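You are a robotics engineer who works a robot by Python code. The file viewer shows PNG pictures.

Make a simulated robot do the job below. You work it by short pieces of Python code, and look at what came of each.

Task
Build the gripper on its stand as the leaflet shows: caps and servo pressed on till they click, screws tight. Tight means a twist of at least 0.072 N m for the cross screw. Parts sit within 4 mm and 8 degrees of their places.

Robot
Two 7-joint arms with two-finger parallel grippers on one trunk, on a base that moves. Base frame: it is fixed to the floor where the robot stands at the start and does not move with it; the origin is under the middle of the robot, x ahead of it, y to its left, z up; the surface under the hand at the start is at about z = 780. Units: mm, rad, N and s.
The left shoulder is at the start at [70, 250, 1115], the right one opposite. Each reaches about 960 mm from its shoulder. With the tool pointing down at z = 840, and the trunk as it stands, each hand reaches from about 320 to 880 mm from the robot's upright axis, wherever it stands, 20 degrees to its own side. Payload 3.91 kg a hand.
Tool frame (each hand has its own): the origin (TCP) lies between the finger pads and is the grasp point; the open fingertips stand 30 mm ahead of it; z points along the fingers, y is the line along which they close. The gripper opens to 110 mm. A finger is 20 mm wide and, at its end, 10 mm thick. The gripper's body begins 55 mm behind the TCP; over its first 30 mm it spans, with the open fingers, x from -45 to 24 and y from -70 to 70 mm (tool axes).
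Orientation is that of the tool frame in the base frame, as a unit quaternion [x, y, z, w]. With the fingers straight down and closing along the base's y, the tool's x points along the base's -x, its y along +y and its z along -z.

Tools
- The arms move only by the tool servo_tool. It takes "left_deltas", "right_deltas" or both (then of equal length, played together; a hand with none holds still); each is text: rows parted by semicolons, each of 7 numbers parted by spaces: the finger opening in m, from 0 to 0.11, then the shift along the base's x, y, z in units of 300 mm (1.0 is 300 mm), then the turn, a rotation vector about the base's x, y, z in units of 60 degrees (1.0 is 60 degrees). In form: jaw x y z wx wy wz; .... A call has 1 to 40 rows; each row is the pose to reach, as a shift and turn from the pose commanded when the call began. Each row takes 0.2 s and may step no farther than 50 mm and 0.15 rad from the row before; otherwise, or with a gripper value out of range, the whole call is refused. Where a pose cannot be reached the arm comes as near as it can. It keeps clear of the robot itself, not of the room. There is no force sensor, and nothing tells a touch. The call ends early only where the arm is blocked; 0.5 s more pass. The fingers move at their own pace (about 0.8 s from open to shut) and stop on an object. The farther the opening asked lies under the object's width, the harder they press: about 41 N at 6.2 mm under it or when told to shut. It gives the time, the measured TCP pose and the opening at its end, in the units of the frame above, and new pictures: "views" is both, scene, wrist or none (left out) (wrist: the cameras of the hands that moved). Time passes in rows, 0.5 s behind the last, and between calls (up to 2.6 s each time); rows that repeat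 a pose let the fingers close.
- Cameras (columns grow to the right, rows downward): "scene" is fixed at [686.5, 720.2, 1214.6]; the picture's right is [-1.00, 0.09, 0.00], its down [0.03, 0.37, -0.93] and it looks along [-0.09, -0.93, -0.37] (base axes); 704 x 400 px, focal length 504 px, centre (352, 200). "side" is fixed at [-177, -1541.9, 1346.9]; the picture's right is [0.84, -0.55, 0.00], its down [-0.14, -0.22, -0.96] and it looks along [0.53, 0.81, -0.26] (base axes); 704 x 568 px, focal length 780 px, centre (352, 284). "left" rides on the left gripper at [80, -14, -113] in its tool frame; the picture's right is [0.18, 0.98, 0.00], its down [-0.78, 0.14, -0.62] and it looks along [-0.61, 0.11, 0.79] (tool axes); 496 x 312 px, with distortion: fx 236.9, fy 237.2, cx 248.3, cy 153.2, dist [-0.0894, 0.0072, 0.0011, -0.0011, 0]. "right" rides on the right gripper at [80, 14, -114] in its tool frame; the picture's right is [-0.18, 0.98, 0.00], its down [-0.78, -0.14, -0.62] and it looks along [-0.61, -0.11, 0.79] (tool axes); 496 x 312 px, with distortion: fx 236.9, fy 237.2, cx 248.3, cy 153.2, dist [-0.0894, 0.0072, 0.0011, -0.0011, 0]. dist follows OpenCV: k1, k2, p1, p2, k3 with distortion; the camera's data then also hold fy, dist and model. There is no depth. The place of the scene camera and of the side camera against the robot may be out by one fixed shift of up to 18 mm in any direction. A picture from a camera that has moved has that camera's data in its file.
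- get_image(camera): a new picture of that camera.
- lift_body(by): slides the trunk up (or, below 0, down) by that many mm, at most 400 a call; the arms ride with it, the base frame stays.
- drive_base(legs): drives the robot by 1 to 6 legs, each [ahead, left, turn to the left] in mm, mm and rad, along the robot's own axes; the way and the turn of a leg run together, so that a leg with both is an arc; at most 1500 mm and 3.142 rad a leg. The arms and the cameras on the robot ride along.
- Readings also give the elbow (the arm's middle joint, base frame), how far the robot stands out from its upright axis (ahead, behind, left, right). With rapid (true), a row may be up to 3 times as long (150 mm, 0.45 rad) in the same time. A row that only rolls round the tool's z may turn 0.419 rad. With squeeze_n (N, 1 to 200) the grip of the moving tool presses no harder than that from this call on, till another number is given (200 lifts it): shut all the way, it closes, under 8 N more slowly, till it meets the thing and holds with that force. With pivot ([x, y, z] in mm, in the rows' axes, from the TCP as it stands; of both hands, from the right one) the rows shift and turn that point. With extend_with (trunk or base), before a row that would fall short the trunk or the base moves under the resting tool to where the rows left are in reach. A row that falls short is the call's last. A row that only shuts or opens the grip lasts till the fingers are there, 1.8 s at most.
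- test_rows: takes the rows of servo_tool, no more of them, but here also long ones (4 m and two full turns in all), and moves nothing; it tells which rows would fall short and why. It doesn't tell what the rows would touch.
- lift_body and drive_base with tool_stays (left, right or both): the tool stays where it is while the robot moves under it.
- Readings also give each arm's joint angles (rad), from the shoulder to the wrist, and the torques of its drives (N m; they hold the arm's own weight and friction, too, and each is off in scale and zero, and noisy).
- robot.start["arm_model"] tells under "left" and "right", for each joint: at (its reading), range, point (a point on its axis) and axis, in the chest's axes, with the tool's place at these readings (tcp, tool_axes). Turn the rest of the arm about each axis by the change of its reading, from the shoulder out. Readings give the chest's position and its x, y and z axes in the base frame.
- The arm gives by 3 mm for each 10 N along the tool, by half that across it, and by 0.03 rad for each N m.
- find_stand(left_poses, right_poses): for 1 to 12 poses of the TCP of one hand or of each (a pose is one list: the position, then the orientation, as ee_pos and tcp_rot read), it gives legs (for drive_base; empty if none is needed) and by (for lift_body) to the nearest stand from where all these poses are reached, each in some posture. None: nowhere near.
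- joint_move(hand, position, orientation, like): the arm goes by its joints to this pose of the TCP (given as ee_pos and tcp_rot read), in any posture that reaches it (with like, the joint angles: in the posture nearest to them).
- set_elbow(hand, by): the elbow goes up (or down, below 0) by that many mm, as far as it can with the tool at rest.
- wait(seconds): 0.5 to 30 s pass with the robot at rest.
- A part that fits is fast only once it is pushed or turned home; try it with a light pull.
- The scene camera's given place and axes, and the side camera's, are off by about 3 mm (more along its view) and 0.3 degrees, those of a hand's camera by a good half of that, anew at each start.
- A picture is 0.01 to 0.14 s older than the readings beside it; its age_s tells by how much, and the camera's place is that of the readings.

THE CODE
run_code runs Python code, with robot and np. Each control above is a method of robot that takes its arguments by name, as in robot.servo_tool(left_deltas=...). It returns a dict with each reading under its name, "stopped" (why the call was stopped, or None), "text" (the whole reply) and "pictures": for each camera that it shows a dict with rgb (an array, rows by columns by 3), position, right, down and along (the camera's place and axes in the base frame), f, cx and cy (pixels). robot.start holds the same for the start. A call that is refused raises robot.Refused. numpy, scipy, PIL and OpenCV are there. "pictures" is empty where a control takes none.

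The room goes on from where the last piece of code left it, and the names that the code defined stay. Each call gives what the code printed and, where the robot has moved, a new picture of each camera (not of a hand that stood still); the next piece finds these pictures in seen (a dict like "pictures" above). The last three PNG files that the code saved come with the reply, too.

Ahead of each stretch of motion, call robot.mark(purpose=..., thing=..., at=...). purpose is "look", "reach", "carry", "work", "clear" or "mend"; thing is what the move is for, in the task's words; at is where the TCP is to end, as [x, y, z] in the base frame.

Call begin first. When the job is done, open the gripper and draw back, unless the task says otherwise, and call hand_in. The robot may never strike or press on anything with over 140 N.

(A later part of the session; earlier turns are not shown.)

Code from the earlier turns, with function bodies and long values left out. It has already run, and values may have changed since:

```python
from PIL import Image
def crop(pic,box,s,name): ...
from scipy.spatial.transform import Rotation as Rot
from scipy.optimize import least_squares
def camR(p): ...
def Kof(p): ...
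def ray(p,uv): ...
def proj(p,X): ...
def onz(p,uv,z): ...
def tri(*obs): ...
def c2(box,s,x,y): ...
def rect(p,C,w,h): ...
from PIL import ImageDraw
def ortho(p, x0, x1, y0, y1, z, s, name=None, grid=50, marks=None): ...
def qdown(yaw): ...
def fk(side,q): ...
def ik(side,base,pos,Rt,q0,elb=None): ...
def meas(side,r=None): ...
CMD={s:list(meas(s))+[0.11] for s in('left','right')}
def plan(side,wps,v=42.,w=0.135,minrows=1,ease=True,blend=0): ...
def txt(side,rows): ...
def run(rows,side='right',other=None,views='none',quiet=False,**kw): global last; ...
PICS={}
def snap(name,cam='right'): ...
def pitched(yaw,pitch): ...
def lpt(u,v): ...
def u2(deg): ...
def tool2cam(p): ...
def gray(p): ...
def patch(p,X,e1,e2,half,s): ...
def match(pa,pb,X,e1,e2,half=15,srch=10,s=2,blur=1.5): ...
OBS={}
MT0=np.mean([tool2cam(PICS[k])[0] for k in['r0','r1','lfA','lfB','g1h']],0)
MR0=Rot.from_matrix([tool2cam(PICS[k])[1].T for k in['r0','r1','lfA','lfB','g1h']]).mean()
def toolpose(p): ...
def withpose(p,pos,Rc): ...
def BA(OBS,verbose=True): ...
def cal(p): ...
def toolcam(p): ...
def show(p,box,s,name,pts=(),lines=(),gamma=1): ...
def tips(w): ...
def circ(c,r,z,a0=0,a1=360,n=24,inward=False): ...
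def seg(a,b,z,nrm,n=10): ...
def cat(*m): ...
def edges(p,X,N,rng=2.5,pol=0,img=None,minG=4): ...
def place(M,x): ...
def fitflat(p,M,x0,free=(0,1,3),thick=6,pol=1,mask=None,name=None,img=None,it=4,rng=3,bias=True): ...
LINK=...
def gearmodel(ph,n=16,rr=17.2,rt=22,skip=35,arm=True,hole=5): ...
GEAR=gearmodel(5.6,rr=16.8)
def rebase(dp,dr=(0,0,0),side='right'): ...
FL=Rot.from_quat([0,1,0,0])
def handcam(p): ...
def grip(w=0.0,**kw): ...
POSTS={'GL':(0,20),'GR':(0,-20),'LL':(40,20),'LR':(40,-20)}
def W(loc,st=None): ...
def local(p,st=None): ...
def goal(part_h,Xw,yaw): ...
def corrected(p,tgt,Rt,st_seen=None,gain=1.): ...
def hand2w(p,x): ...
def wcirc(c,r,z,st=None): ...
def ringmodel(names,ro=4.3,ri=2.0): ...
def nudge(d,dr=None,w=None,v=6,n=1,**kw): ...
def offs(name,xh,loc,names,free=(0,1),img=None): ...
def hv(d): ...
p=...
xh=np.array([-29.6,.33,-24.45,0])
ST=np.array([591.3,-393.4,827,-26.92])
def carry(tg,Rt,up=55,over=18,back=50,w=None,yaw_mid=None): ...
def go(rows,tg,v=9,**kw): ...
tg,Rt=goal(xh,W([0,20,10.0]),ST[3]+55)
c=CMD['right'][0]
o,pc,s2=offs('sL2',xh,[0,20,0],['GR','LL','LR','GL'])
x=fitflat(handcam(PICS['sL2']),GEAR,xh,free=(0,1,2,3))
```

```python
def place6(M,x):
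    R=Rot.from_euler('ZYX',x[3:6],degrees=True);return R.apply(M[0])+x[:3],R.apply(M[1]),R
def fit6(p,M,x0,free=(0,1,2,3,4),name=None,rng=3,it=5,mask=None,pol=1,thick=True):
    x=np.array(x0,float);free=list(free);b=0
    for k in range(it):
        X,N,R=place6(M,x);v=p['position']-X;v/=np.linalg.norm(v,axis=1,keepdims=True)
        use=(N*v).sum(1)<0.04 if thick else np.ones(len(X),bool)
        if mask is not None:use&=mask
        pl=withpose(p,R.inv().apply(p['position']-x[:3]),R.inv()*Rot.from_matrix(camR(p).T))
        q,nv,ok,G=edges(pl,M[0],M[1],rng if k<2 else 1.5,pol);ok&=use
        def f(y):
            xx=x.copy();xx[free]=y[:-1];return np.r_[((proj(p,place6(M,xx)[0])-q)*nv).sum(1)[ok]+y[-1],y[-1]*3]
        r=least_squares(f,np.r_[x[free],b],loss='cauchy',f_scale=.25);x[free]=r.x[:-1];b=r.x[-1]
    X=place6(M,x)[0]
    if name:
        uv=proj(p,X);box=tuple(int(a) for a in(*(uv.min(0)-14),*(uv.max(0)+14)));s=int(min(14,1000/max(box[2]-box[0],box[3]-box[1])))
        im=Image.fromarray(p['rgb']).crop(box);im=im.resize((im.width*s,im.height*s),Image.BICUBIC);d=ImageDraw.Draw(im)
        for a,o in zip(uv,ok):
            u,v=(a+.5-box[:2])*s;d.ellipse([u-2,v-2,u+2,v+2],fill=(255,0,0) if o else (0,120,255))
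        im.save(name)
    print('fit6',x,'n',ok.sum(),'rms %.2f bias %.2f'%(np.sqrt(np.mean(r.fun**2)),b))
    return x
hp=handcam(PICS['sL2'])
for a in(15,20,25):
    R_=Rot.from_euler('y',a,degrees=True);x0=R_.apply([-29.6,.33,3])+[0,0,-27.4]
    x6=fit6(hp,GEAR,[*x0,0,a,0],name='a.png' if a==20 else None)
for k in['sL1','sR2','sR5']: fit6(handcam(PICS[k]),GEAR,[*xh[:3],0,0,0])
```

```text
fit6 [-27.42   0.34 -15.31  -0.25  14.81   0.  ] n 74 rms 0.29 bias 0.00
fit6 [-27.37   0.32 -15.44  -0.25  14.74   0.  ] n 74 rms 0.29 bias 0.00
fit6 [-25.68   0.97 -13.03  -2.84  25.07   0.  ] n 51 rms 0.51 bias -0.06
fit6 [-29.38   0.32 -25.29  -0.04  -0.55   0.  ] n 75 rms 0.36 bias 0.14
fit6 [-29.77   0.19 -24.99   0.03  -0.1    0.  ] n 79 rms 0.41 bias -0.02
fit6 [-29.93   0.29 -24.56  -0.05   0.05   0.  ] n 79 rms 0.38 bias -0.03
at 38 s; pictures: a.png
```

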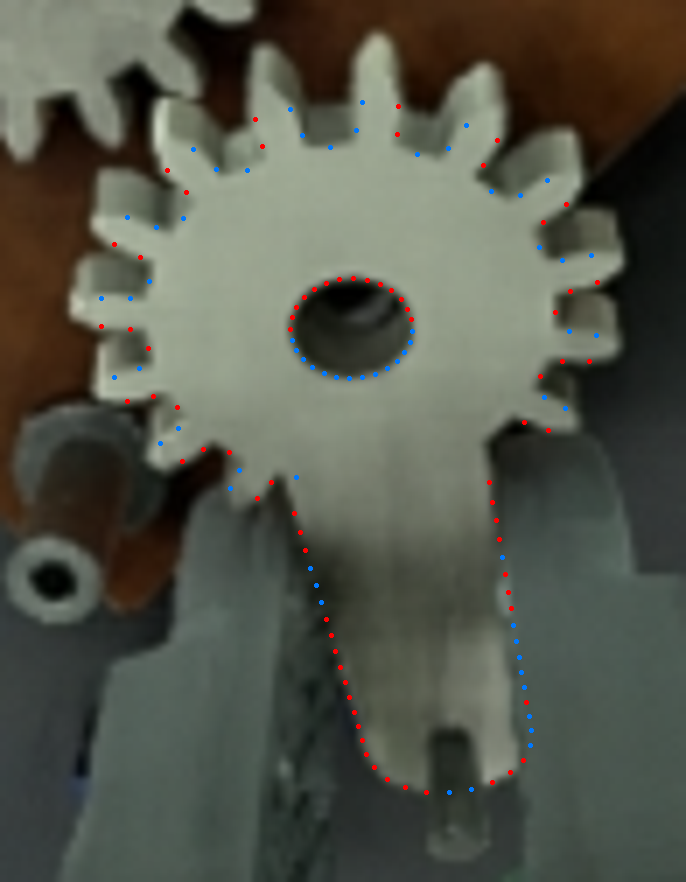

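```python
import io,contextlib
def quiet(f,*a,**k):
    with contextlib.redirect_stdout(io.StringIO()): return f(*a,**k)
RING=cat(circ((0,0),4.3,0,n=24),circ((0,0),2.0,0,n=16,inward=True))
HOLE=circ((0,0),2.0,0,n=20,inward=True)
def ringuv(p,X0,M=RING,pol=1,rng=2):
    x=quiet(fitflat,p,M,[*X0,0],free=(0,1),thick=0,rng=rng,pol=pol);return proj(p,x[:3])[0],x[:3]
key={'GR':'st6','GL':'st7','LR':'st8','LL':'st9'}
vis={'sR1':['GL','LL','LR'],'sR2':['GL','LL','LR'],'sR3':['GL','LL','LR'],'sR4':['GL','LL','LR','GR'],'sR5':['GL','LL','LR','GR'],'sR6':['GL','LL','LR','GR'],'sR7':['GL','LL','LR','GR'],'sL1':['GR','LL','LR'],'sL2':['GR','LL','LR']}
for k,ns in vis.items():
    pc=cal(PICS[k]);s2=quiet(fitflat,pc,ringmodel([n for n in ns if n!='GR']),ST,free=(0,1),thick=0,rng=2.5)
    for n in ns:
        uv,x=ringuv(pc,W([*POSTS[n],0],s2),HOLE if n=='GR' else RING)
        OBS[key[n]][k]=uv
HE,C,XP=BA(OBS)
for n in key: print(n,*XP[key[n]])
Pp={n:XP[key[n]][0] for n in key}
print([round(np.linalg.norm(Pp[a]-Pp[b]),2) for a,b in[('GL','GR'),('LL','LR'),('GL','LL'),('GR','LR'),('GL','LR'),('GR','LL')]])
for k in['g1hole','g2hole','l1hole','boardc','st0','st4','st5']:print(k,*XP[k])
```

```text
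rms 0.13484661075512033 handeye [ 0.01 -1.85  0.02 -0.22 -1.23  0.37] [0.39 0.39 0.87 1.35 1.5  1.14] shift [-0.78 -4.53  5.21]
D [ 0.74  0.22  1.19 -0.62 -0.5   2.58]
S [-0.85 -0.84 -0.48  0.44 -0.17  0.17]
g1h [-0.01  0.08 -0.47  0.05  0.18 -0.08]
lfA [-0.39 -0.27 -0.26 -0.09  0.33 -0.53]
lfB [ 0.17  0.02  0.67  0.13 -0.19  0.4 ]
r0 [-0.18  0.07  0.11  0.61  0.29  0.29]
r1 [ 0.4   0.11  0.18  0.03 -0.42 -0.02]
sL1 [ 0.21 -0.55  0.01 -0.08 -0.01  0.13]
sL2 [-0.27  0.42 -0.32  0.15 -0.01 -0.2 ]
sR1 [-0.49 -0.48  0.01 -0.09  0.09 -0.09]
sR2 [-0.05 -0.09 -0.01 -0.04  0.02  0.09]
sR3 [ 0.29 -0.09 -0.18 -0.02 -0.   -0.01]
sR4 [-0.48  0.26 -0.04 -0.03  0.06  0.21]
sR5 [ 0.66  0.49  0.16  0.04 -0.07 -0.07]
sR6 [ 0.4   0.52  0.09  0.03 -0.07 -0.13]
sR7 [-0.22 -0.48  0.06 -0.09  0.07  0.01]
GR [ 582.21 -411.    827.  ] [0.3  0.32 1.15]
GL [ 600.24 -375.66  827.06] [0.31 0.29 1.18]
LR [ 617.77 -429.19  827.06] [0.33 0.36 1.14]
LL [ 636.04 -393.67  827.08] [0.37 0.3  1.15]
[np.float64(39.68), np.float64(39.95), np.float64(40.07), np.float64(39.95), np.float64(56.33), np.float64(56.55)]
g1hole [590.75 127.52 800.64] [0.53 0.6  1.29]
g2hole [697.36  82.15 793.33] [0.52 0.58 1.15]
l1hole [658.9  112.39 800.27] [0.51 0.57 1.17]
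boardc [ 492.74 -113.24  786.84] [0.55 0.7  1.24]
st0 [ 564.94 -268.82  792.09] [0.53 0.61 1.21]
st4 [ 528.58 -389.14  838.33] [0.51 0.57 1.22]
st5 [ 550.78 -344.98  838.59] [0.54 0.58 1.21]
at 38 s; pictures: none, as the robot has not moved
```

```python
MT=MT0+HE[:3];MR=Rot.from_rotvec(HE[3:]/1000)*MR0
Pa=np.array([Pp[n] for n in POSTS]);La=np.array([[*POSTS[n],0] for n in POSTS],float)
r_=least_squares(lambda x:(W(La,x)-Pa).ravel(),ST);ST=r_.x;print(ST)
for z in(-18,-17,-16):
    print(z,[quiet(fitflat,local(C[k]),GEAR,[0,-20,z,-55]) for k in('sR7','sR6','sL1','sL2')])
for k in('sR7','sR6','sL1','sL2'):fitflat(local(C[k]),GEAR,[0,-20,-17,-55],free=(0,1,2,3))
COL=circ((0,0),7.6,0,n=40)
for z in(-24,-23,-22):
    print(z,[quiet(fitflat,local(C[k]),COL,[40,-20,z,0],free=(0,1),thick=0,rng=1.5)[:2] for k in('sR7','sR6','sR1','sL1','sL2')])
ortho(local(C['sR6']),-30,60,-50,40,-17,12,'a.png',grid=10)
ortho(local(C['sL1']),-30,60,-50,40,-17,12,'b.png',grid=10)
```

```text
[ 591.25 -393.3   827.05  -27.01]
-18 [array([ -0.06, -20.26, -18.  , -54.63]), array([ -0.04, -20.41, -18.  , -54.72]), array([  0.12, -19.73, -18.  , -54.9 ]), array([  0.08, -19.81, -18.  , -54.75])]
-17 [array([ -0.14, -20.02, -17.  , -54.62]), array([ -0.14, -20.17, -17.  , -54.67]), array([ -0.13, -19.69, -17.  , -54.93]), array([ -0.08, -19.77, -17.  , -54.82])]
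-16 [array([ -0.22, -19.79, -16.  , -54.61]), array([ -0.25, -19.89, -16.  , -54.64]), array([ -0.3 , -19.68, -16.  , -54.97]), array([ -0.32, -19.74, -16.  , -54.91])]
fit [ -0.06 -20.23 -17.88 -54.65] n 92 rms 0.18 bias 0.13
fit [ -0.07 -20.35 -17.78 -54.71] n 90 rms 0.24 bias 0.15
fit [ -0.08 -19.69 -17.1  -54.93] n 59 rms 0.29 bias -0.01
fit [ -0.07 -19.78 -17.08 -54.82] n 62 rms 0.25 bias 0.04
-24 [array([ 40.34, -20.42]), array([ 40.4 , -20.45]), array([ 40.5 , -20.42]), array([ 40.65, -20.  ]), array([ 41.02, -19.9 ])]
-23 [array([ 40.04, -20.16]), array([ 40.02, -20.16]), array([ 40.2 , -20.15]), array([ 40.21, -19.96]), array([ 40.51, -19.86])]
-22 [array([ 39.72, -19.89]), array([ 39.61, -19.81]), array([ 39.9 , -19.89]), array([ 39.75, -19.92]), array([ 40.  , -19.84])]
at 38 s; pictures: a.png, b.png
```

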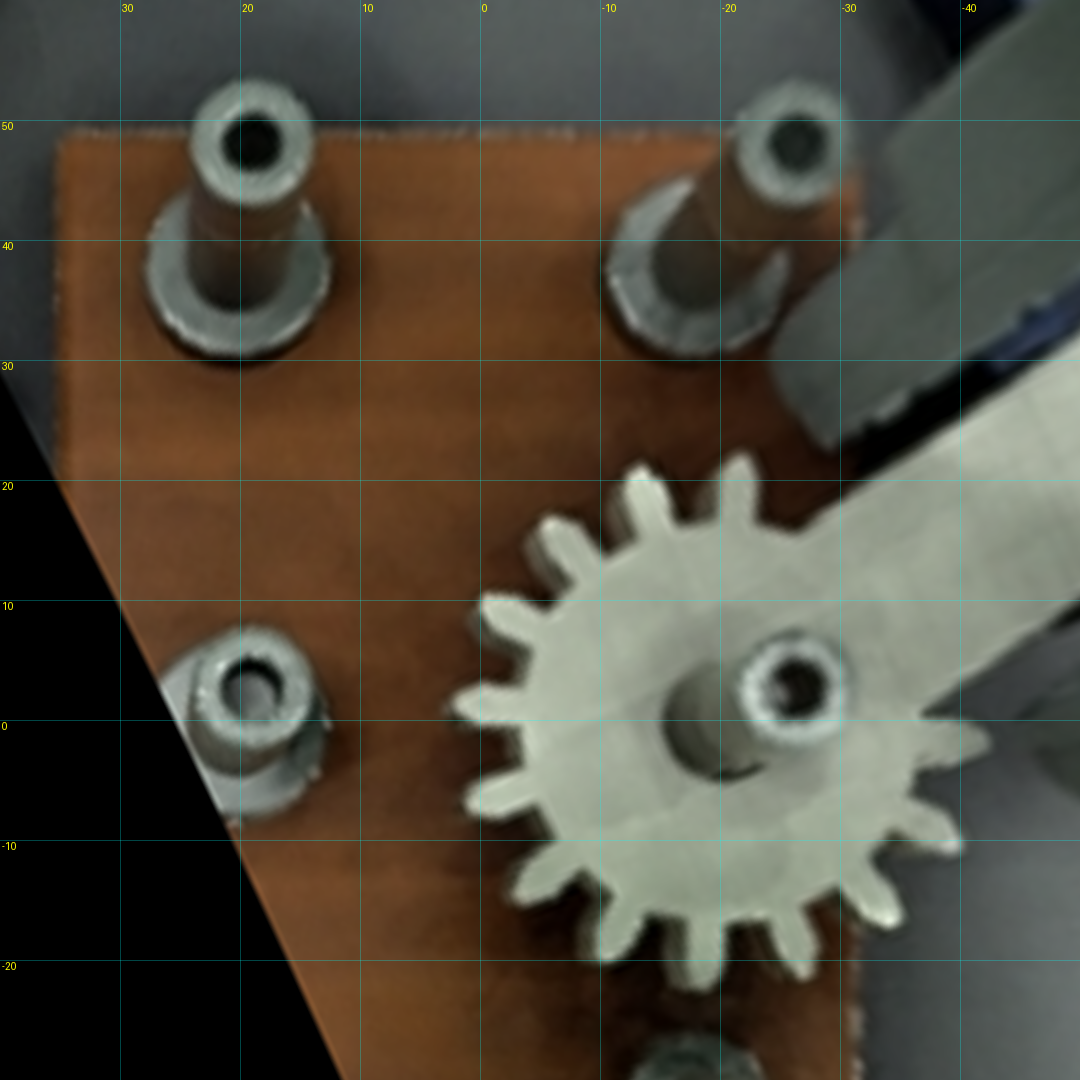

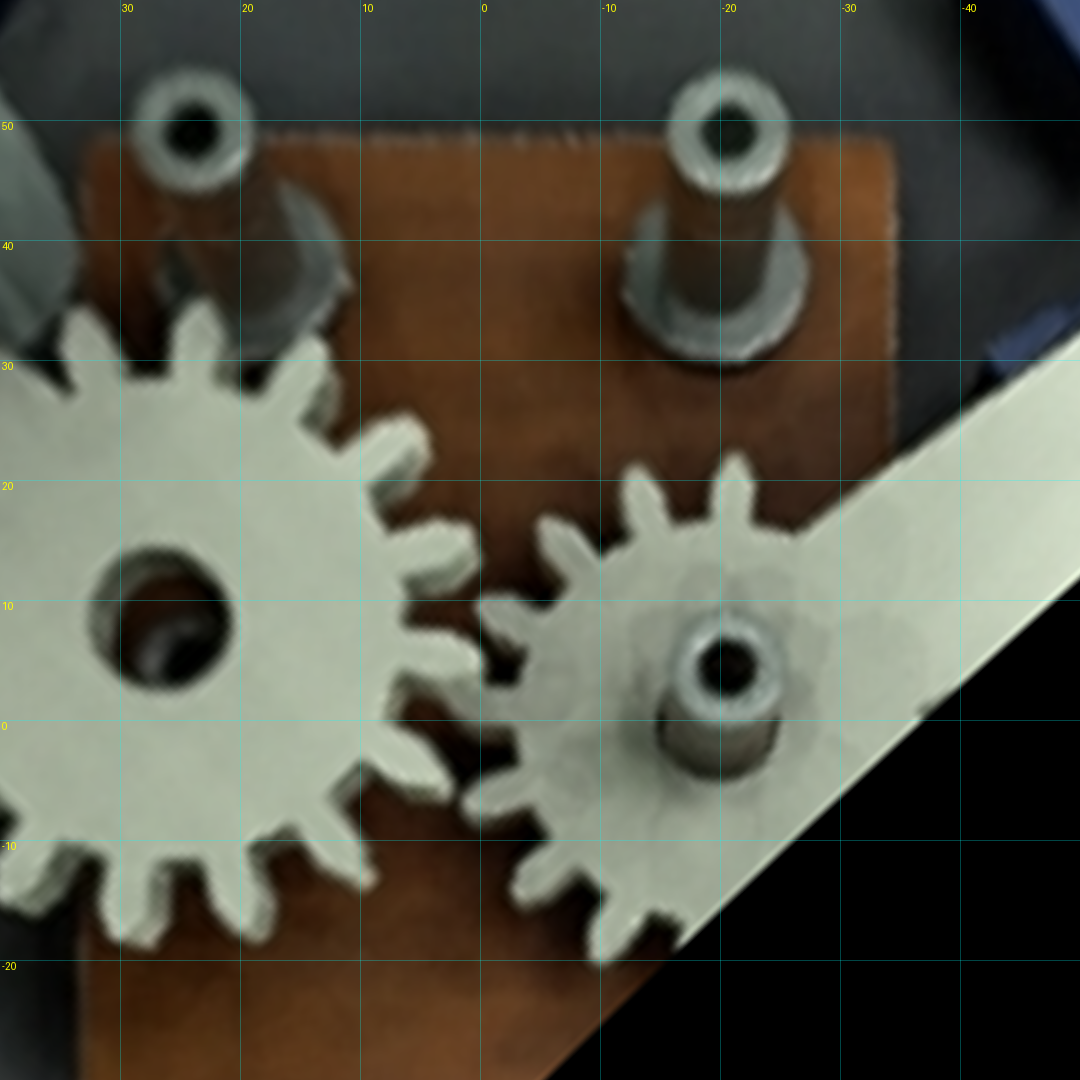

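```python
GEAR=(GEAR[0]*0.991,GEAR[1]);LINK=(LINK[0]*0.996,LINK[1])
RING=cat(circ((0,0),4.4,0,n=24),circ((0,0),2.0,0,n=16,inward=True))
def refine(p,feats,verbose=False,first=None):
    """feats: list of (Xworld, model, pol). Returns picture with camera pose refined on them, and the tool pose."""
    pc=cal(p);t0,R0=toolpose(p)
    M=cat(*[(m[0]+X,m[1]) for X,m,pol in feats]);pols=np.concatenate([np.full(len(m[0]),pol) for X,m,pol in feats])
    sh=quiet(fitflat,pc,M,[0,0,0,0],free=(0,1),thick=0,rng=2.5,pol=pols)[:3]
    uv=np.array([ringuv(pc,X+sh,m,pol,rng=1.5)[0] for X,m,pol in feats]);XX=np.array([f[0] for f in feats])
    def mk(d):
        R=Rot.from_rotvec(d[3:]/1000)*R0;t=t0+d[:3];return withpose(p,t+R.apply(MT),R*MR),t,R
    r=least_squares(lambda d:np.r_[d[:3]/.55,d[3:]/1.2,(proj(mk(d)[0],XX)-uv).ravel()/.15],np.zeros(6),loss='soft_l1',f_scale=2)
    if verbose:print('refine',r.x,'res px',(r.fun[6:]*.15))
    return mk(r.x)
def pf(names): return [(Pp[n],RING,1) for n in names]
def offs(name,x6,tgt,feats,pt=(0,0,-6),take=True):
    p=snap(name) if take else PICS[name]
    pc,t,R=refine(p,feats,verbose=True);Rh=R*FL
    Rp=Rh*Rot.from_euler('ZYX',x6[3:6],degrees=True)
    o=t+Rh.apply(x6[:3])+Rp.apply(pt)-tgt;e=Rp.as_euler('ZYX',degrees=True)
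    print('yaw rel %.2f pitch %.2f roll %.2f'%(e[0]-ST[3],e[1],e[2]),'part - target',o,'cmd-actual',p['cmd'][0]-t)
    return o,pc
def goal6(x6,Xw,yaw,pt=(0,0,-6)):
    Rp=Rot.from_euler('ZYX',x6[3:6],degrees=True);Rh=Rot.from_euler('z',yaw,degrees=True)*Rp.inv()
    return np.array(Xw)-Rh.apply(x6[:3]+Rp.apply(pt)),Rh*FL
x6=fit6(handcam(PICS['sL2']),GEAR,[-27.6,.33,-14.5,-.2,14.8,0])
o,_=offs('sL2',x6,Pp['GL'],pf(['GR','LL','LR']),take=False)
tg,Rt=goal6(x6,Pp['GL']+[0,0,3],ST[3]+55)
c=CMD['right'][0]
robot.mark(purpose='mend',thing='second gear arm',at=tg.tolist())
rows=plan('right',[(c+[0,0,10],None,0),(tg+[0,0,6],Rt,0)],v=10,w=.07)
go(rows,tg,v=3)
p=snap('sL3');x6=fit6(handcam(p),GEAR,x6,name='a.png')
o,pc=offs('sL3',x6,Pp['GL'],pf(['GR','LL','LR']),take=False)
```

```text
fit6 [-28.02   0.56 -14.42  -0.26  14.74   0.  ] n 74 rms 0.29 bias 0.01
refine [ 0.02  0.27 -0.76  0.41  0.16  0.28] res px [-0.17  0.11  0.1   0.07  0.1  -0.25]
yaw rel 54.60 pitch 15.12 roll 0.00 part - target [ 0.08  0.27 -0.07] cmd-actual [ 0.05  0.3  -3.57]
t=39.8 right at [ 620.  -364.9  857.4] err [-1.13  0.14  0.26] rot err(mrad) [ 5.1  0.4 -3.4] w 17.0 q [ 1.29  1.99 -1.62  2.35 -1.78  1.02 -2.87] tau [-0.74  5.78  7.49  0.82 -0.17 -0.2   0.01]
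fit6 [-28.04   0.59 -13.58  -0.18  15.54   0.  ] n 72 rms 0.37 bias -0.02
refine [ 0.19 -0.3  -0.1   0.13 -0.04  0.18] res px [-0.07  0.01 -0.02  0.05  0.08 -0.05]
yaw rel 54.90 pitch 0.76 roll 0.28 part - target [-0.95 -0.42  3.84] cmd-actual [ 0.57  0.49 -0.05]
at 40 s; pictures: scene, right, side, a.png
```

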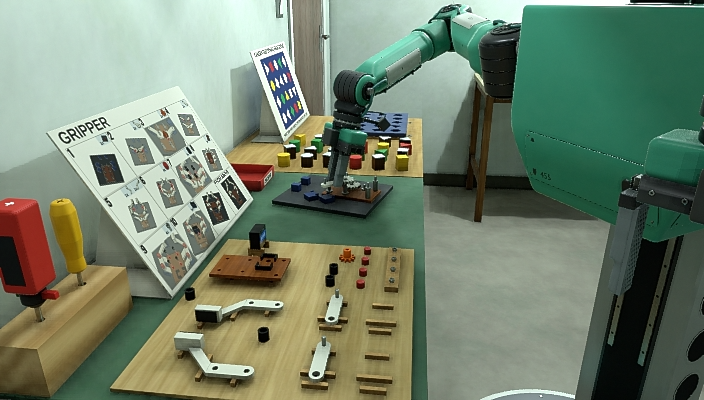

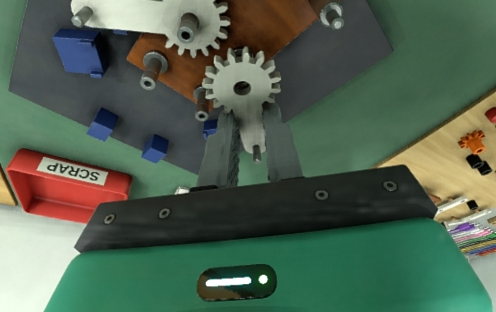

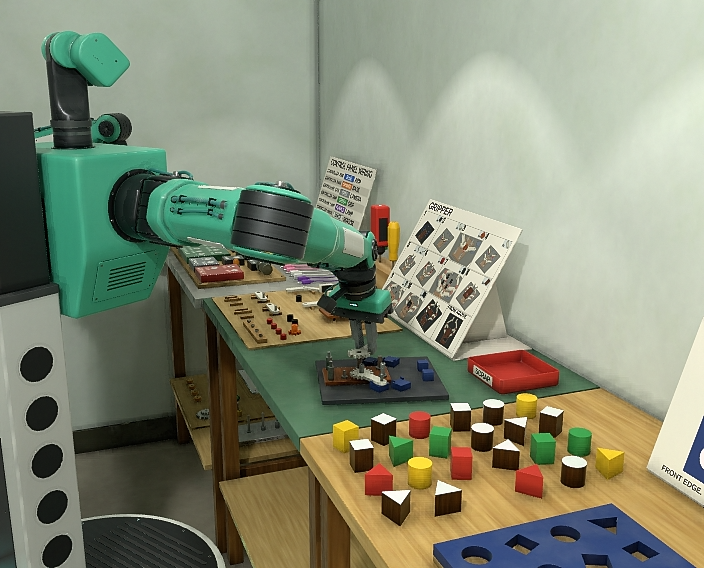

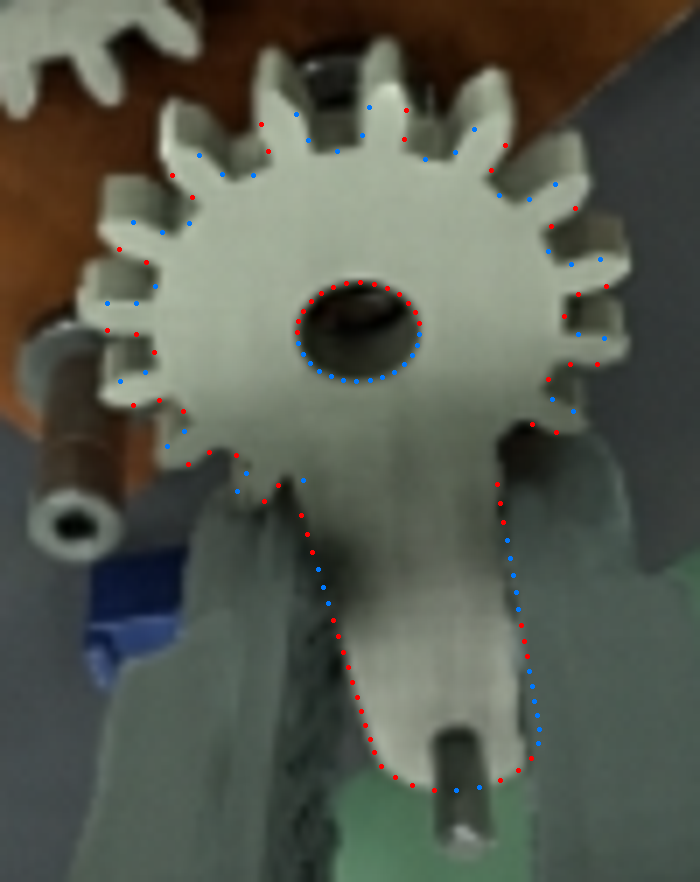

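```python
GM=~((GEAR[0][:,0]>17)&(GEAR[0][:,0]<52)&(np.abs(GEAR[0][:,1])<9.5))&~((GEAR[0][:,0]>8)&(np.abs(GEAR[0][:,1])>9.5))
GM&=~((GEAR[0][:,0]>50)&(GEAR[0][:,1]>6))
for k in('sL2','sL3'):x=fit6(handcam(PICS[k]),GEAR,x6,mask=GM)
for k in('sL1','sR2','sR4'):fit6(handcam(PICS[k]),GEAR,[-30,.3,-23.3,0,0,0],mask=GM)
x6=x
o,pc=offs('sL3',x6,Pp['GL'],pf(['GR','LL','LR']),take=False)
def sight(pc,X):
    d=X-pc['position'];return d/(-d[2])
dr=sight(pc,Pp['GL']);print(dr)
want=-dr*1.5
nudge(want-o,v=2.5)
p=snap('sL4');x=fit6(handcam(p),GEAR,x6,mask=GM)
o,pc=offs('sL4',x6,Pp['GL'],pf(['GR','LL','LR']),take=False);print('want',want)
show(pc,(200,45,290,120),12,'a.png',lines=[circ(Pp['GL'],4.4,827,0,360.01,40)[0],circ(Pp['GL'],2,827,0,360.01,40)[0]],gamma=.7)
```

```text
fit6 [-28.03   0.55 -14.4   -0.3   14.77   0.  ] n 47 rms 0.24 bias -0.01
fit6 [-28.29   0.66 -13.03  -0.13  15.79   0.  ] n 47 rms 0.20 bias 0.01
fit6 [-30.     0.54 -24.1   -0.06  -0.49   0.  ] n 51 rms 0.25 bias 0.11
fit6 [-30.45   0.42 -23.7   -0.02   0.05   0.  ] n 52 rms 0.29 bias -0.00
fit6 [-30.93   0.65 -22.59  -0.06   0.49   0.  ] n 52 rms 0.29 bias 0.00
refine [ 0.19 -0.3  -0.1   0.13 -0.04  0.18] res px [-0.07  0.01 -0.02  0.05  0.08 -0.05]
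yaw rel 54.94 pitch 1.01 roll 0.27 part - target [-1.34 -0.55  4.32] cmd-actual [ 0.57  0.49 -0.05]
[ 0.66  0.23 -1.  ]
t=40.5 right at [ 620.7 -364.7  854.3] err [-0.78  0.15 -0.02] rot err(mrad) [ 3.1 -0.1 -3.7] w 17.0 q [ 1.29  1.99 -1.62  2.35 -1.78  1.02 -2.87] tau [-0.36  6.19  7.03  0.95 -0.1  -0.27 -0.02]
fit6 [-28.18   0.63 -13.3   -0.15  15.64   0.  ] n 47 rms 0.22 bias 0.02
refine [ 0.07 -0.69  0.29 -0.06 -0.14 -0.06] res px [-0.   -0.03 -0.05  0.05  0.02 -0.  ]
yaw rel 54.98 pitch 1.01 roll 0.16 part - target [-0.97 -0.37  1.74] cmd-actual [ 0.57  0.45 -0.29]
want [-1.   -0.35  1.5 ]
at 41 s; pictures: scene, side, a.png
```

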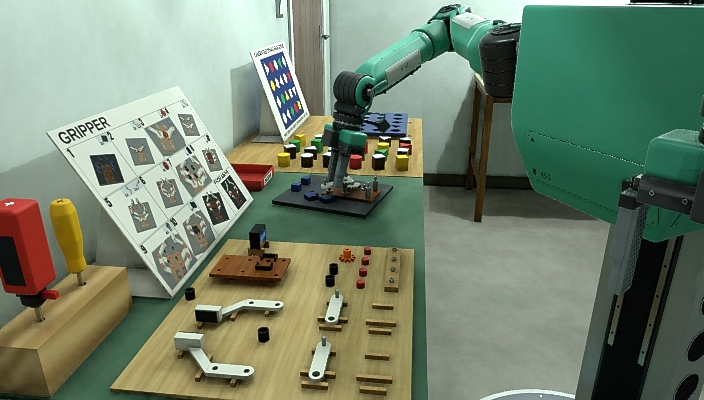

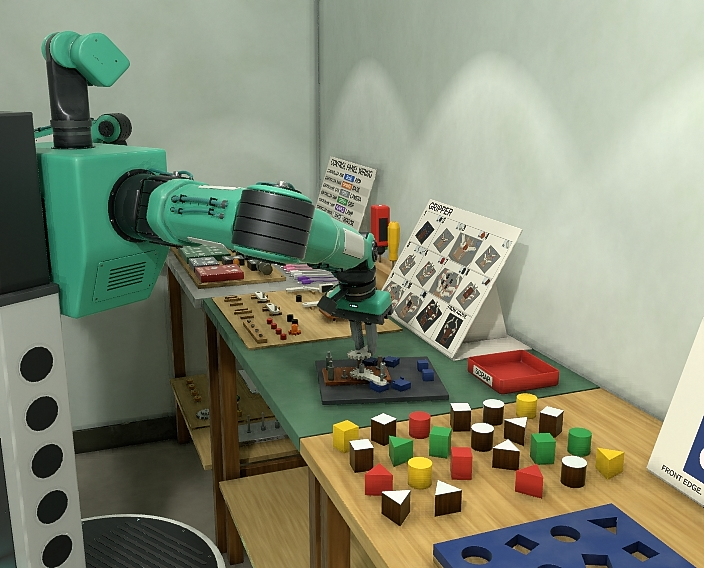

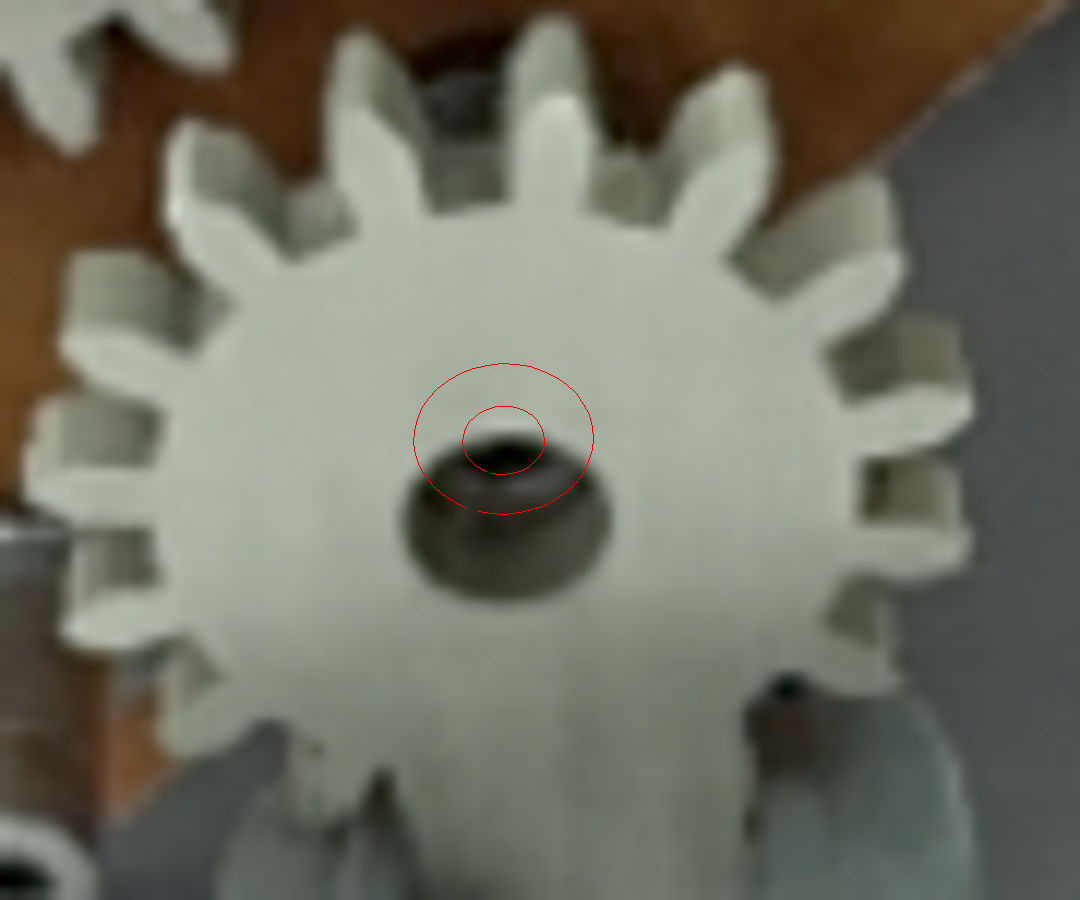

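```python
c=CMD['right'][0];d1=dr*0.4-o
run([(c+d1*.5,CMD['right'][1],0),(c+d1,CMD['right'][1],0),(c+d1+[0,0,-1.2],CMD['right'][1],0),(c+d1+[0,0,-2.4],CMD['right'][1],0)])
p=snap('sL5');x=fit6(handcam(p),GEAR,x6,mask=GM)
o,pc=offs('sL5',x,Pp['GL'],pf(['GR','LL','LR']),take=False)
show(pc,(200,45,290,120),12,'a.png',lines=[circ(Pp['GL'],4.4,827,0,360.01,40)[0],circ(Pp['GL'],2,827,0,360.01,40)[0]],gamma=.7)
```

```text
t=41.8 right at [ 622.4 -363.7  849.5] err [-0.31  0.69 -0.28] rot err(mrad) [ 4.3  2.2 -1.5] w 17.0 q [ 1.28  1.98 -1.63  2.35 -1.8   1.01 -2.86] tau [ 0.16  5.3   7.41  0.57 -0.2  -0.36 -0.01]
fit6 [-28.25   0.65 -13.12  -0.13  15.75   0.  ] n 47 rms 0.22 bias 0.01
refine [-0.28 -0.12  0.21  0.2  -0.33 -0.47] res px [ 0.02 -0.07 -0.12  0.15  0.08 -0.03]
yaw rel 55.02 pitch 1.04 roll 0.24 part - target [ 0.53  0.73 -3.02] cmd-actual [ 0.32 -0.17 -0.11]
at 42 s; pictures: scene, right, side, a.png
```

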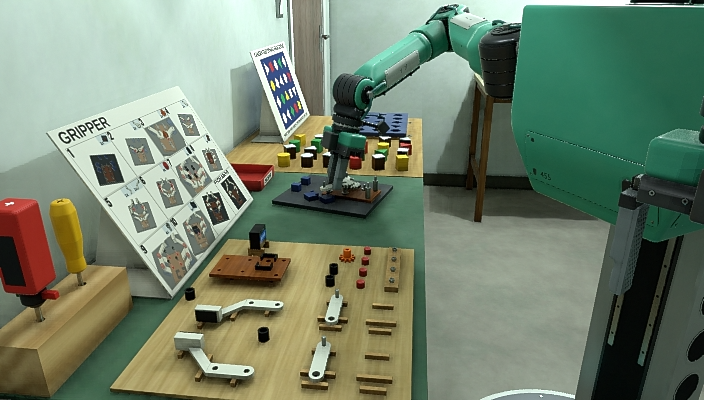

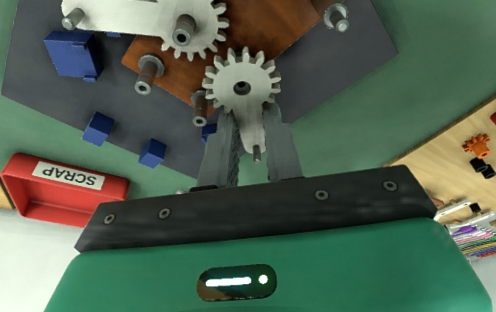

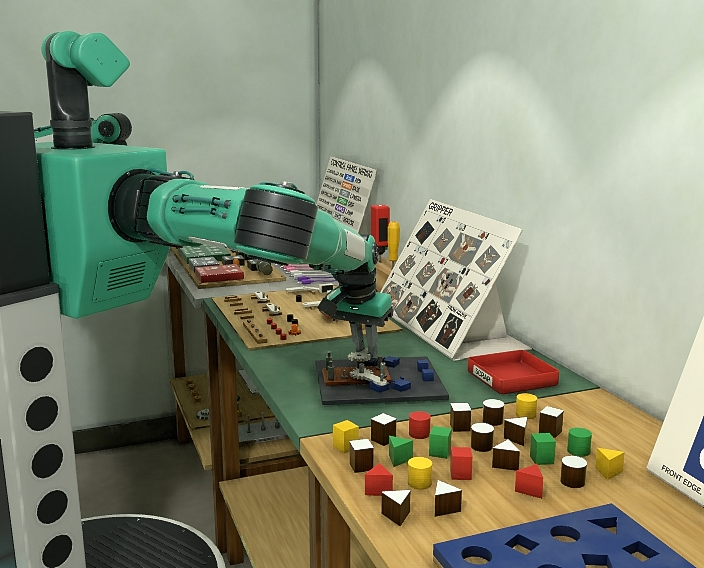

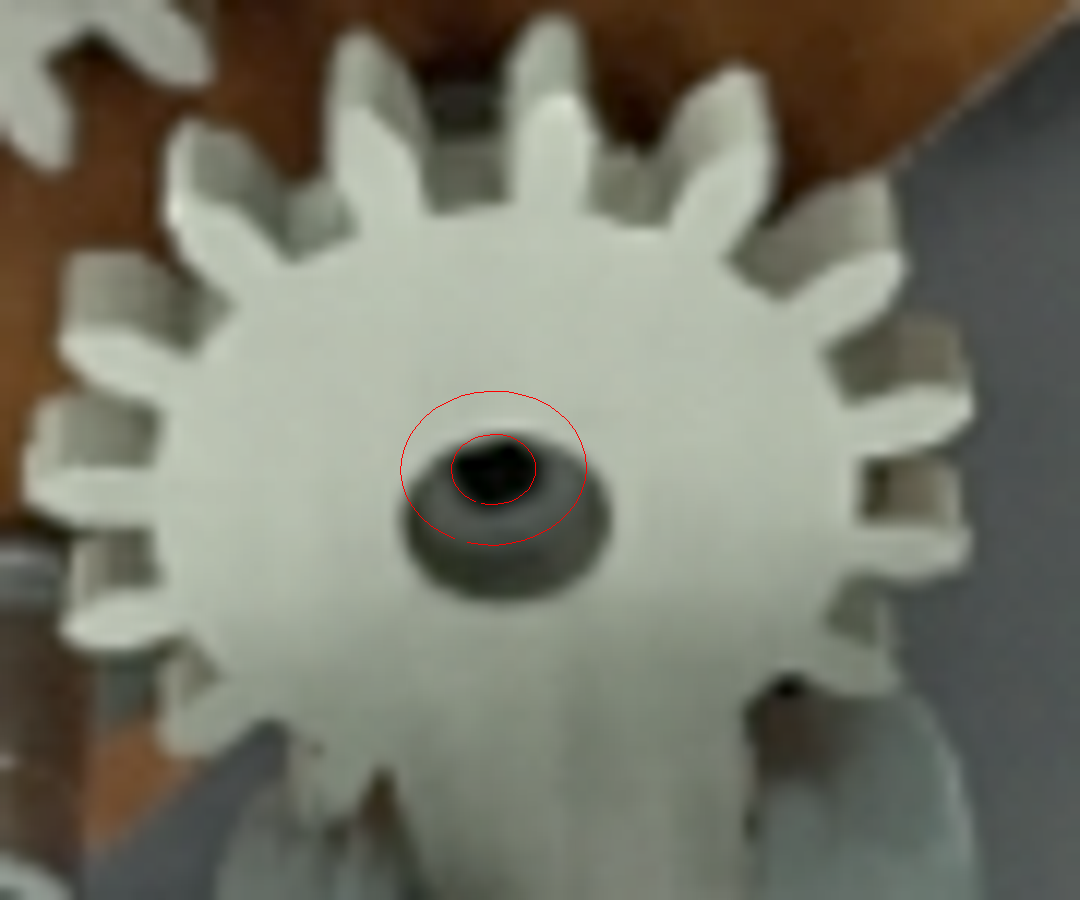

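```python
robot.mark(purpose='carry',thing='second gear arm',at=(CMD['right'][0]-[0,0,17]).tolist())
c=CMD['right'][0]
run(plan('right',[(c+[-.3,-.5,-2],None,0),(c+[-.3,-.5,-15.2],None,0)],v=4,ease=False))
p=snap('sL6');x=fit6(handcam(p),GEAR,x6,mask=GM)
o,pc=offs('sL6',x,Pp['GL'],pf(['GR','LL','LR']),take=False)
show(pc,(140,0,320,170),7,'a.png',gamma=.8)
```

```text
t=43.0 right at [ 621.3 -365.   835.8] err [-1.11 -0.11  1.22] rot err(mrad) [ 3.1 -0.1 -3.7] w 17.0 q [ 1.26  1.96 -1.67  2.34 -1.84  0.97 -2.84] tau [-0.78  5.07  6.31  1.26 -0.03 -0.29  0.02]
fit6 [-28.53   0.71 -12.42  -0.15  15.93   0.  ] n 47 rms 0.22 bias -0.04
refine [-0.14  0.35 -0.15 -0.12 -0.05  0.38] res px [-0.03 -0.05  0.   -0.04  0.05  0.1 ]
yaw rel 54.90 pitch 1.08 roll 0.13 part - target [  0.1    0.4  -16.75] cmd-actual [ 0.08 -0.49 -1.05]
at 43 s; pictures: scene, right, side, a.png
```

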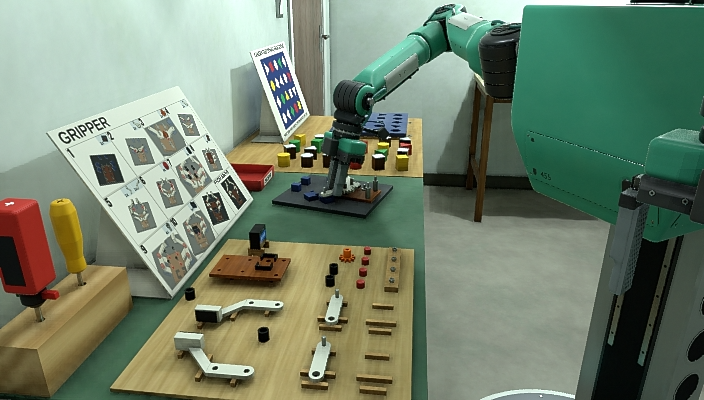

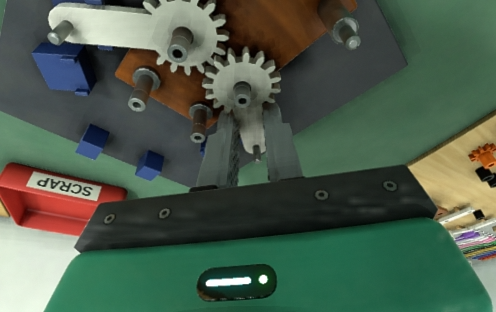

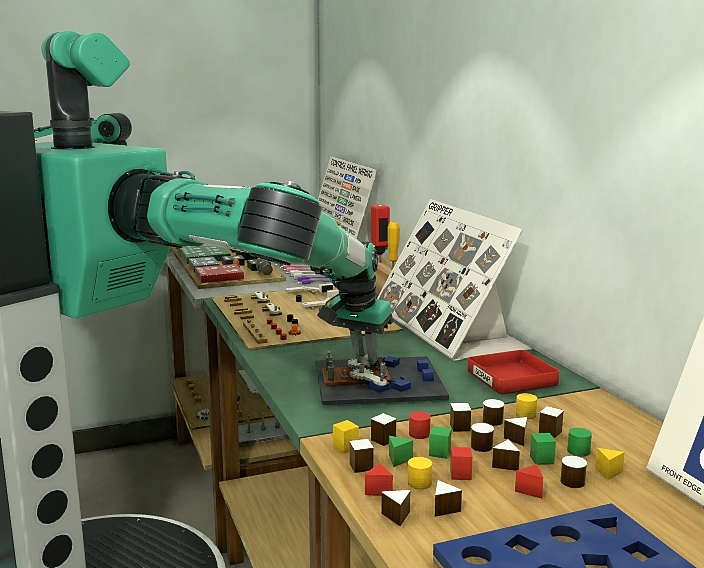

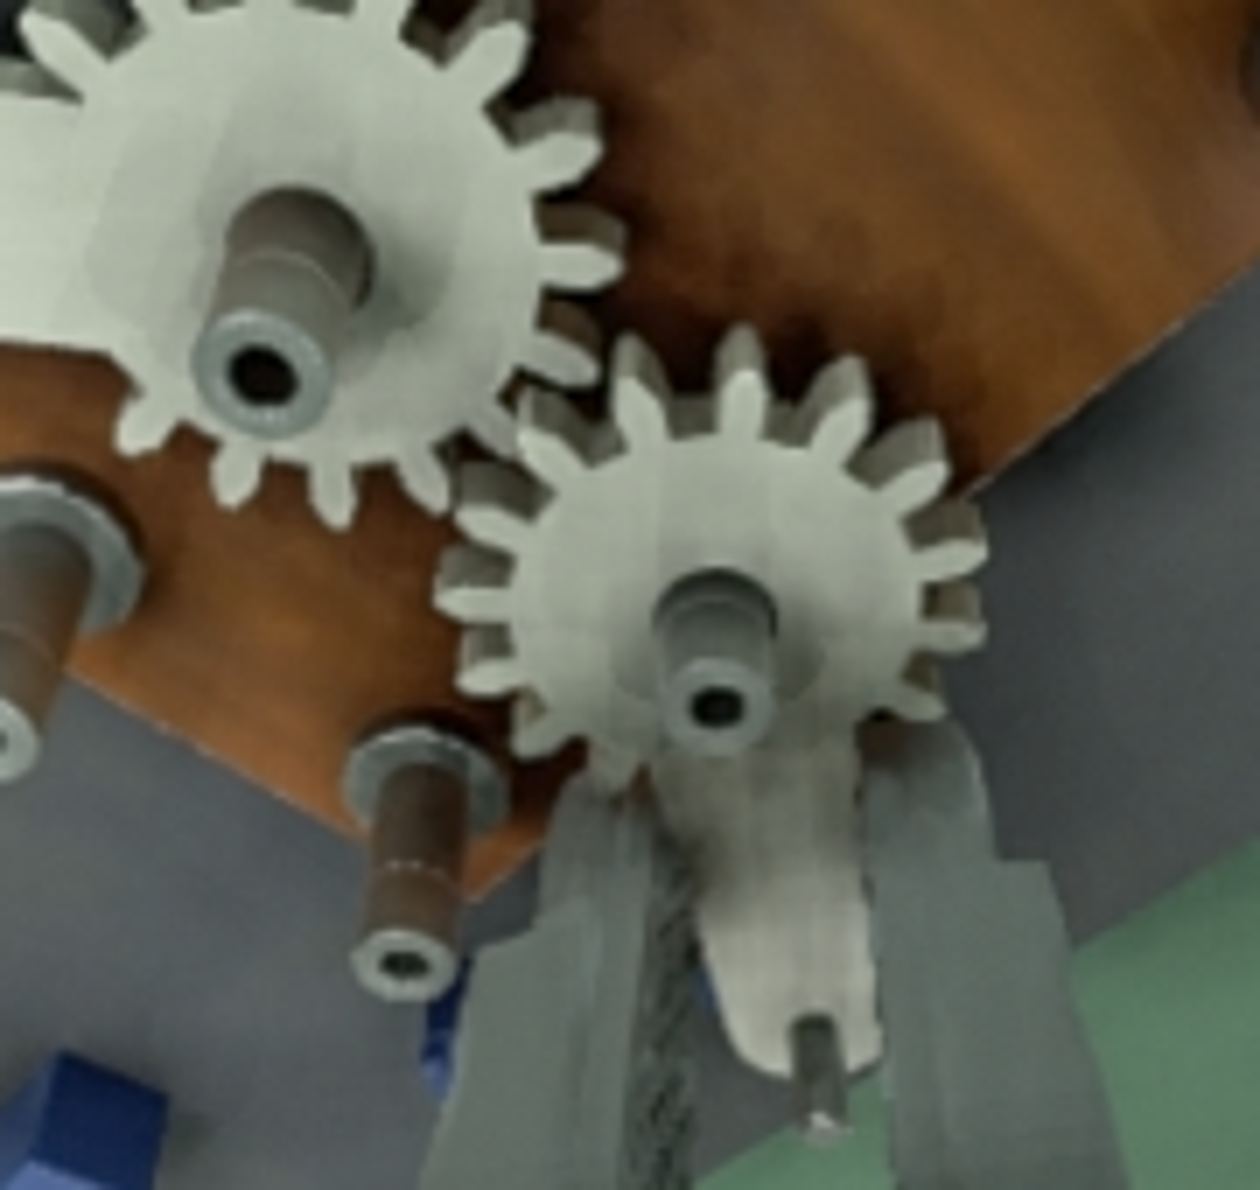

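```python
pl=local(pc)
xr=fitflat(pl,GEAR,[0,-20,-16.3,-54.7])
def gearoutline(ph=5.6,n=16,rr=16.7,rt=22.2,prof=((0,1.55),(2.5,1.55),(4.2,1.05),(5.5,.45))):
    pts=[]
    for k in range(n):
        R=Rot.from_euler('z',ph+360/n*k,degrees=True)
        pts+=[R.apply([rr+a,-b,0]) for a,b in prof]+[R.apply([rr+a,b,0]) for a,b in prof[::-1]]
    return np.array(pts+pts[:1])
GO=gearoutline()
_,t,R=refine(p,pf(['GR','LL','LR']));Rh=R*FL;Rp=Rh*Rot.from_euler('ZYX',x[3:6],degrees=True);cw=t+Rh.apply(x[:3])
Ls=[(W(place((GO,GO),xr)[0]),(0,255,255)),(cw+Rp.apply(GO),(255,0,0)),(cw+Rp.apply(GO-[0,0,6]),(255,255,0))]
show(pc,(175,30,255,110),14,'a.png',lines=Ls,gamma=.7)
im=Image.new('RGB',(900,900));d=ImageDraw.Draw(im)
Ri=Rot.from_euler('z',-ST[3],degrees=True)
for L,col in Ls[::2]:
    q=Ri.apply(L-ST[:3]);d.line([(450-30*a[1],450-30*a[0]) for a in q],fill=col)
im.save('b.png')
```

```text
fit [ -0.13 -19.57 -16.3  -54.97] n 70 rms 0.36 bias -0.01
at 43 s; pictures: a.png, b.png
```

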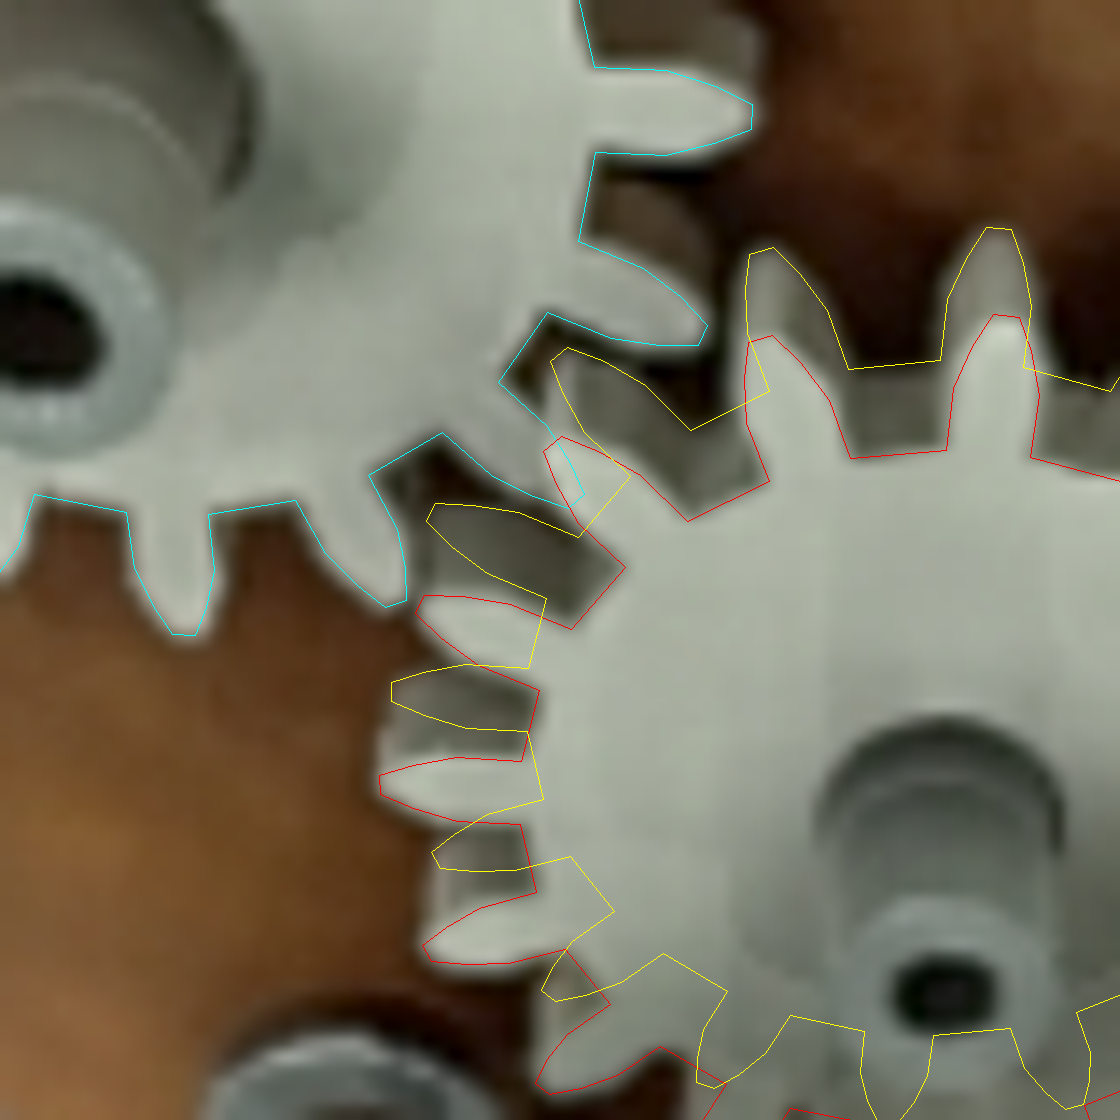

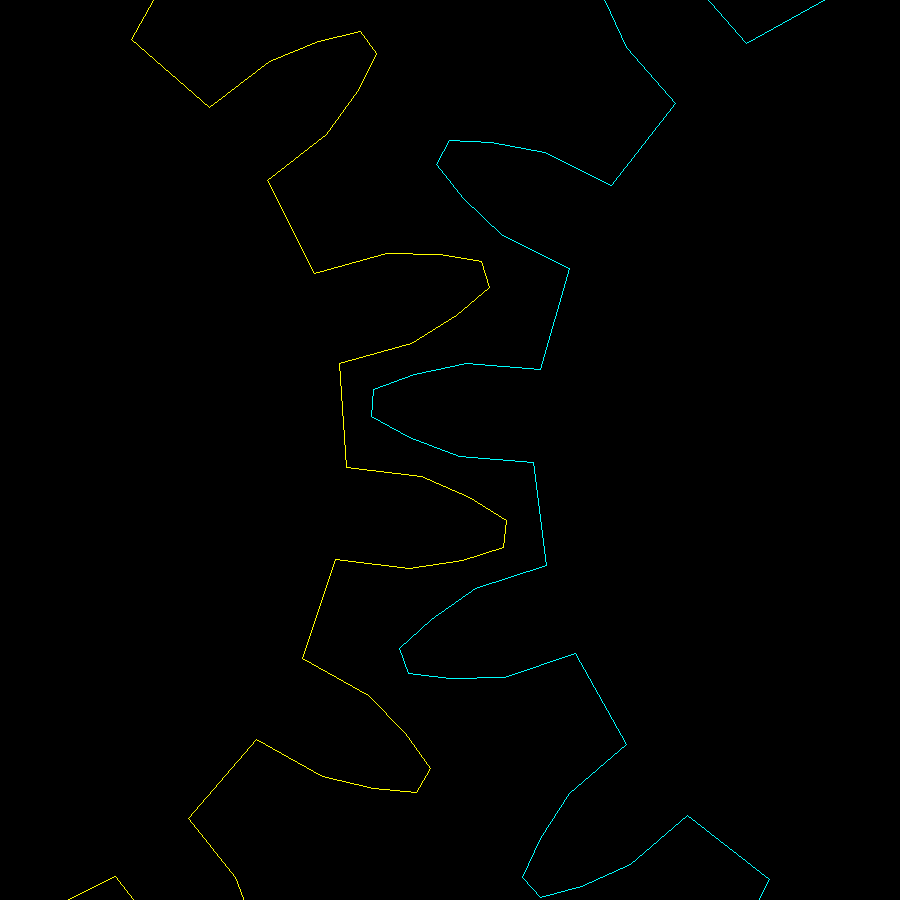

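```python
nudge([-.1,-.3,-2.5],v=2)
p=snap('sL7');x=fit6(handcam(p),GEAR,x,mask=GM)
o,pc=offs('sL7',x,Pp['GL'],pf(['GR','LL','LR']),take=False)
```

```text
t=43.8 right at [ 621.1 -365.1  835.7] err [-1.21  0.09  3.62] rot err(mrad) [ 2.7 -6.4 -4.1] w 17.0 q [ 1.26  1.97 -1.67  2.33 -1.84  0.96 -2.84] tau [-2.7   5.78  3.63  0.37  0.01  0.22  0.03]
fit6 [-28.54   0.71 -12.42  -0.16  15.93   0.  ] n 48 rms 0.24 bias -0.03
refine [ 0.17  0.37 -0.08 -0.02 -0.1   0.44] res px [-0.05 -0.05 -0.03 -0.01  0.11  0.07]
yaw rel 54.99 pitch 0.80 roll -0.01 part - target [  0.01   0.33 -16.91] cmd-actual [ 0.22 -0.75 -3.51]
at 44 s; pictures: scene, side
```

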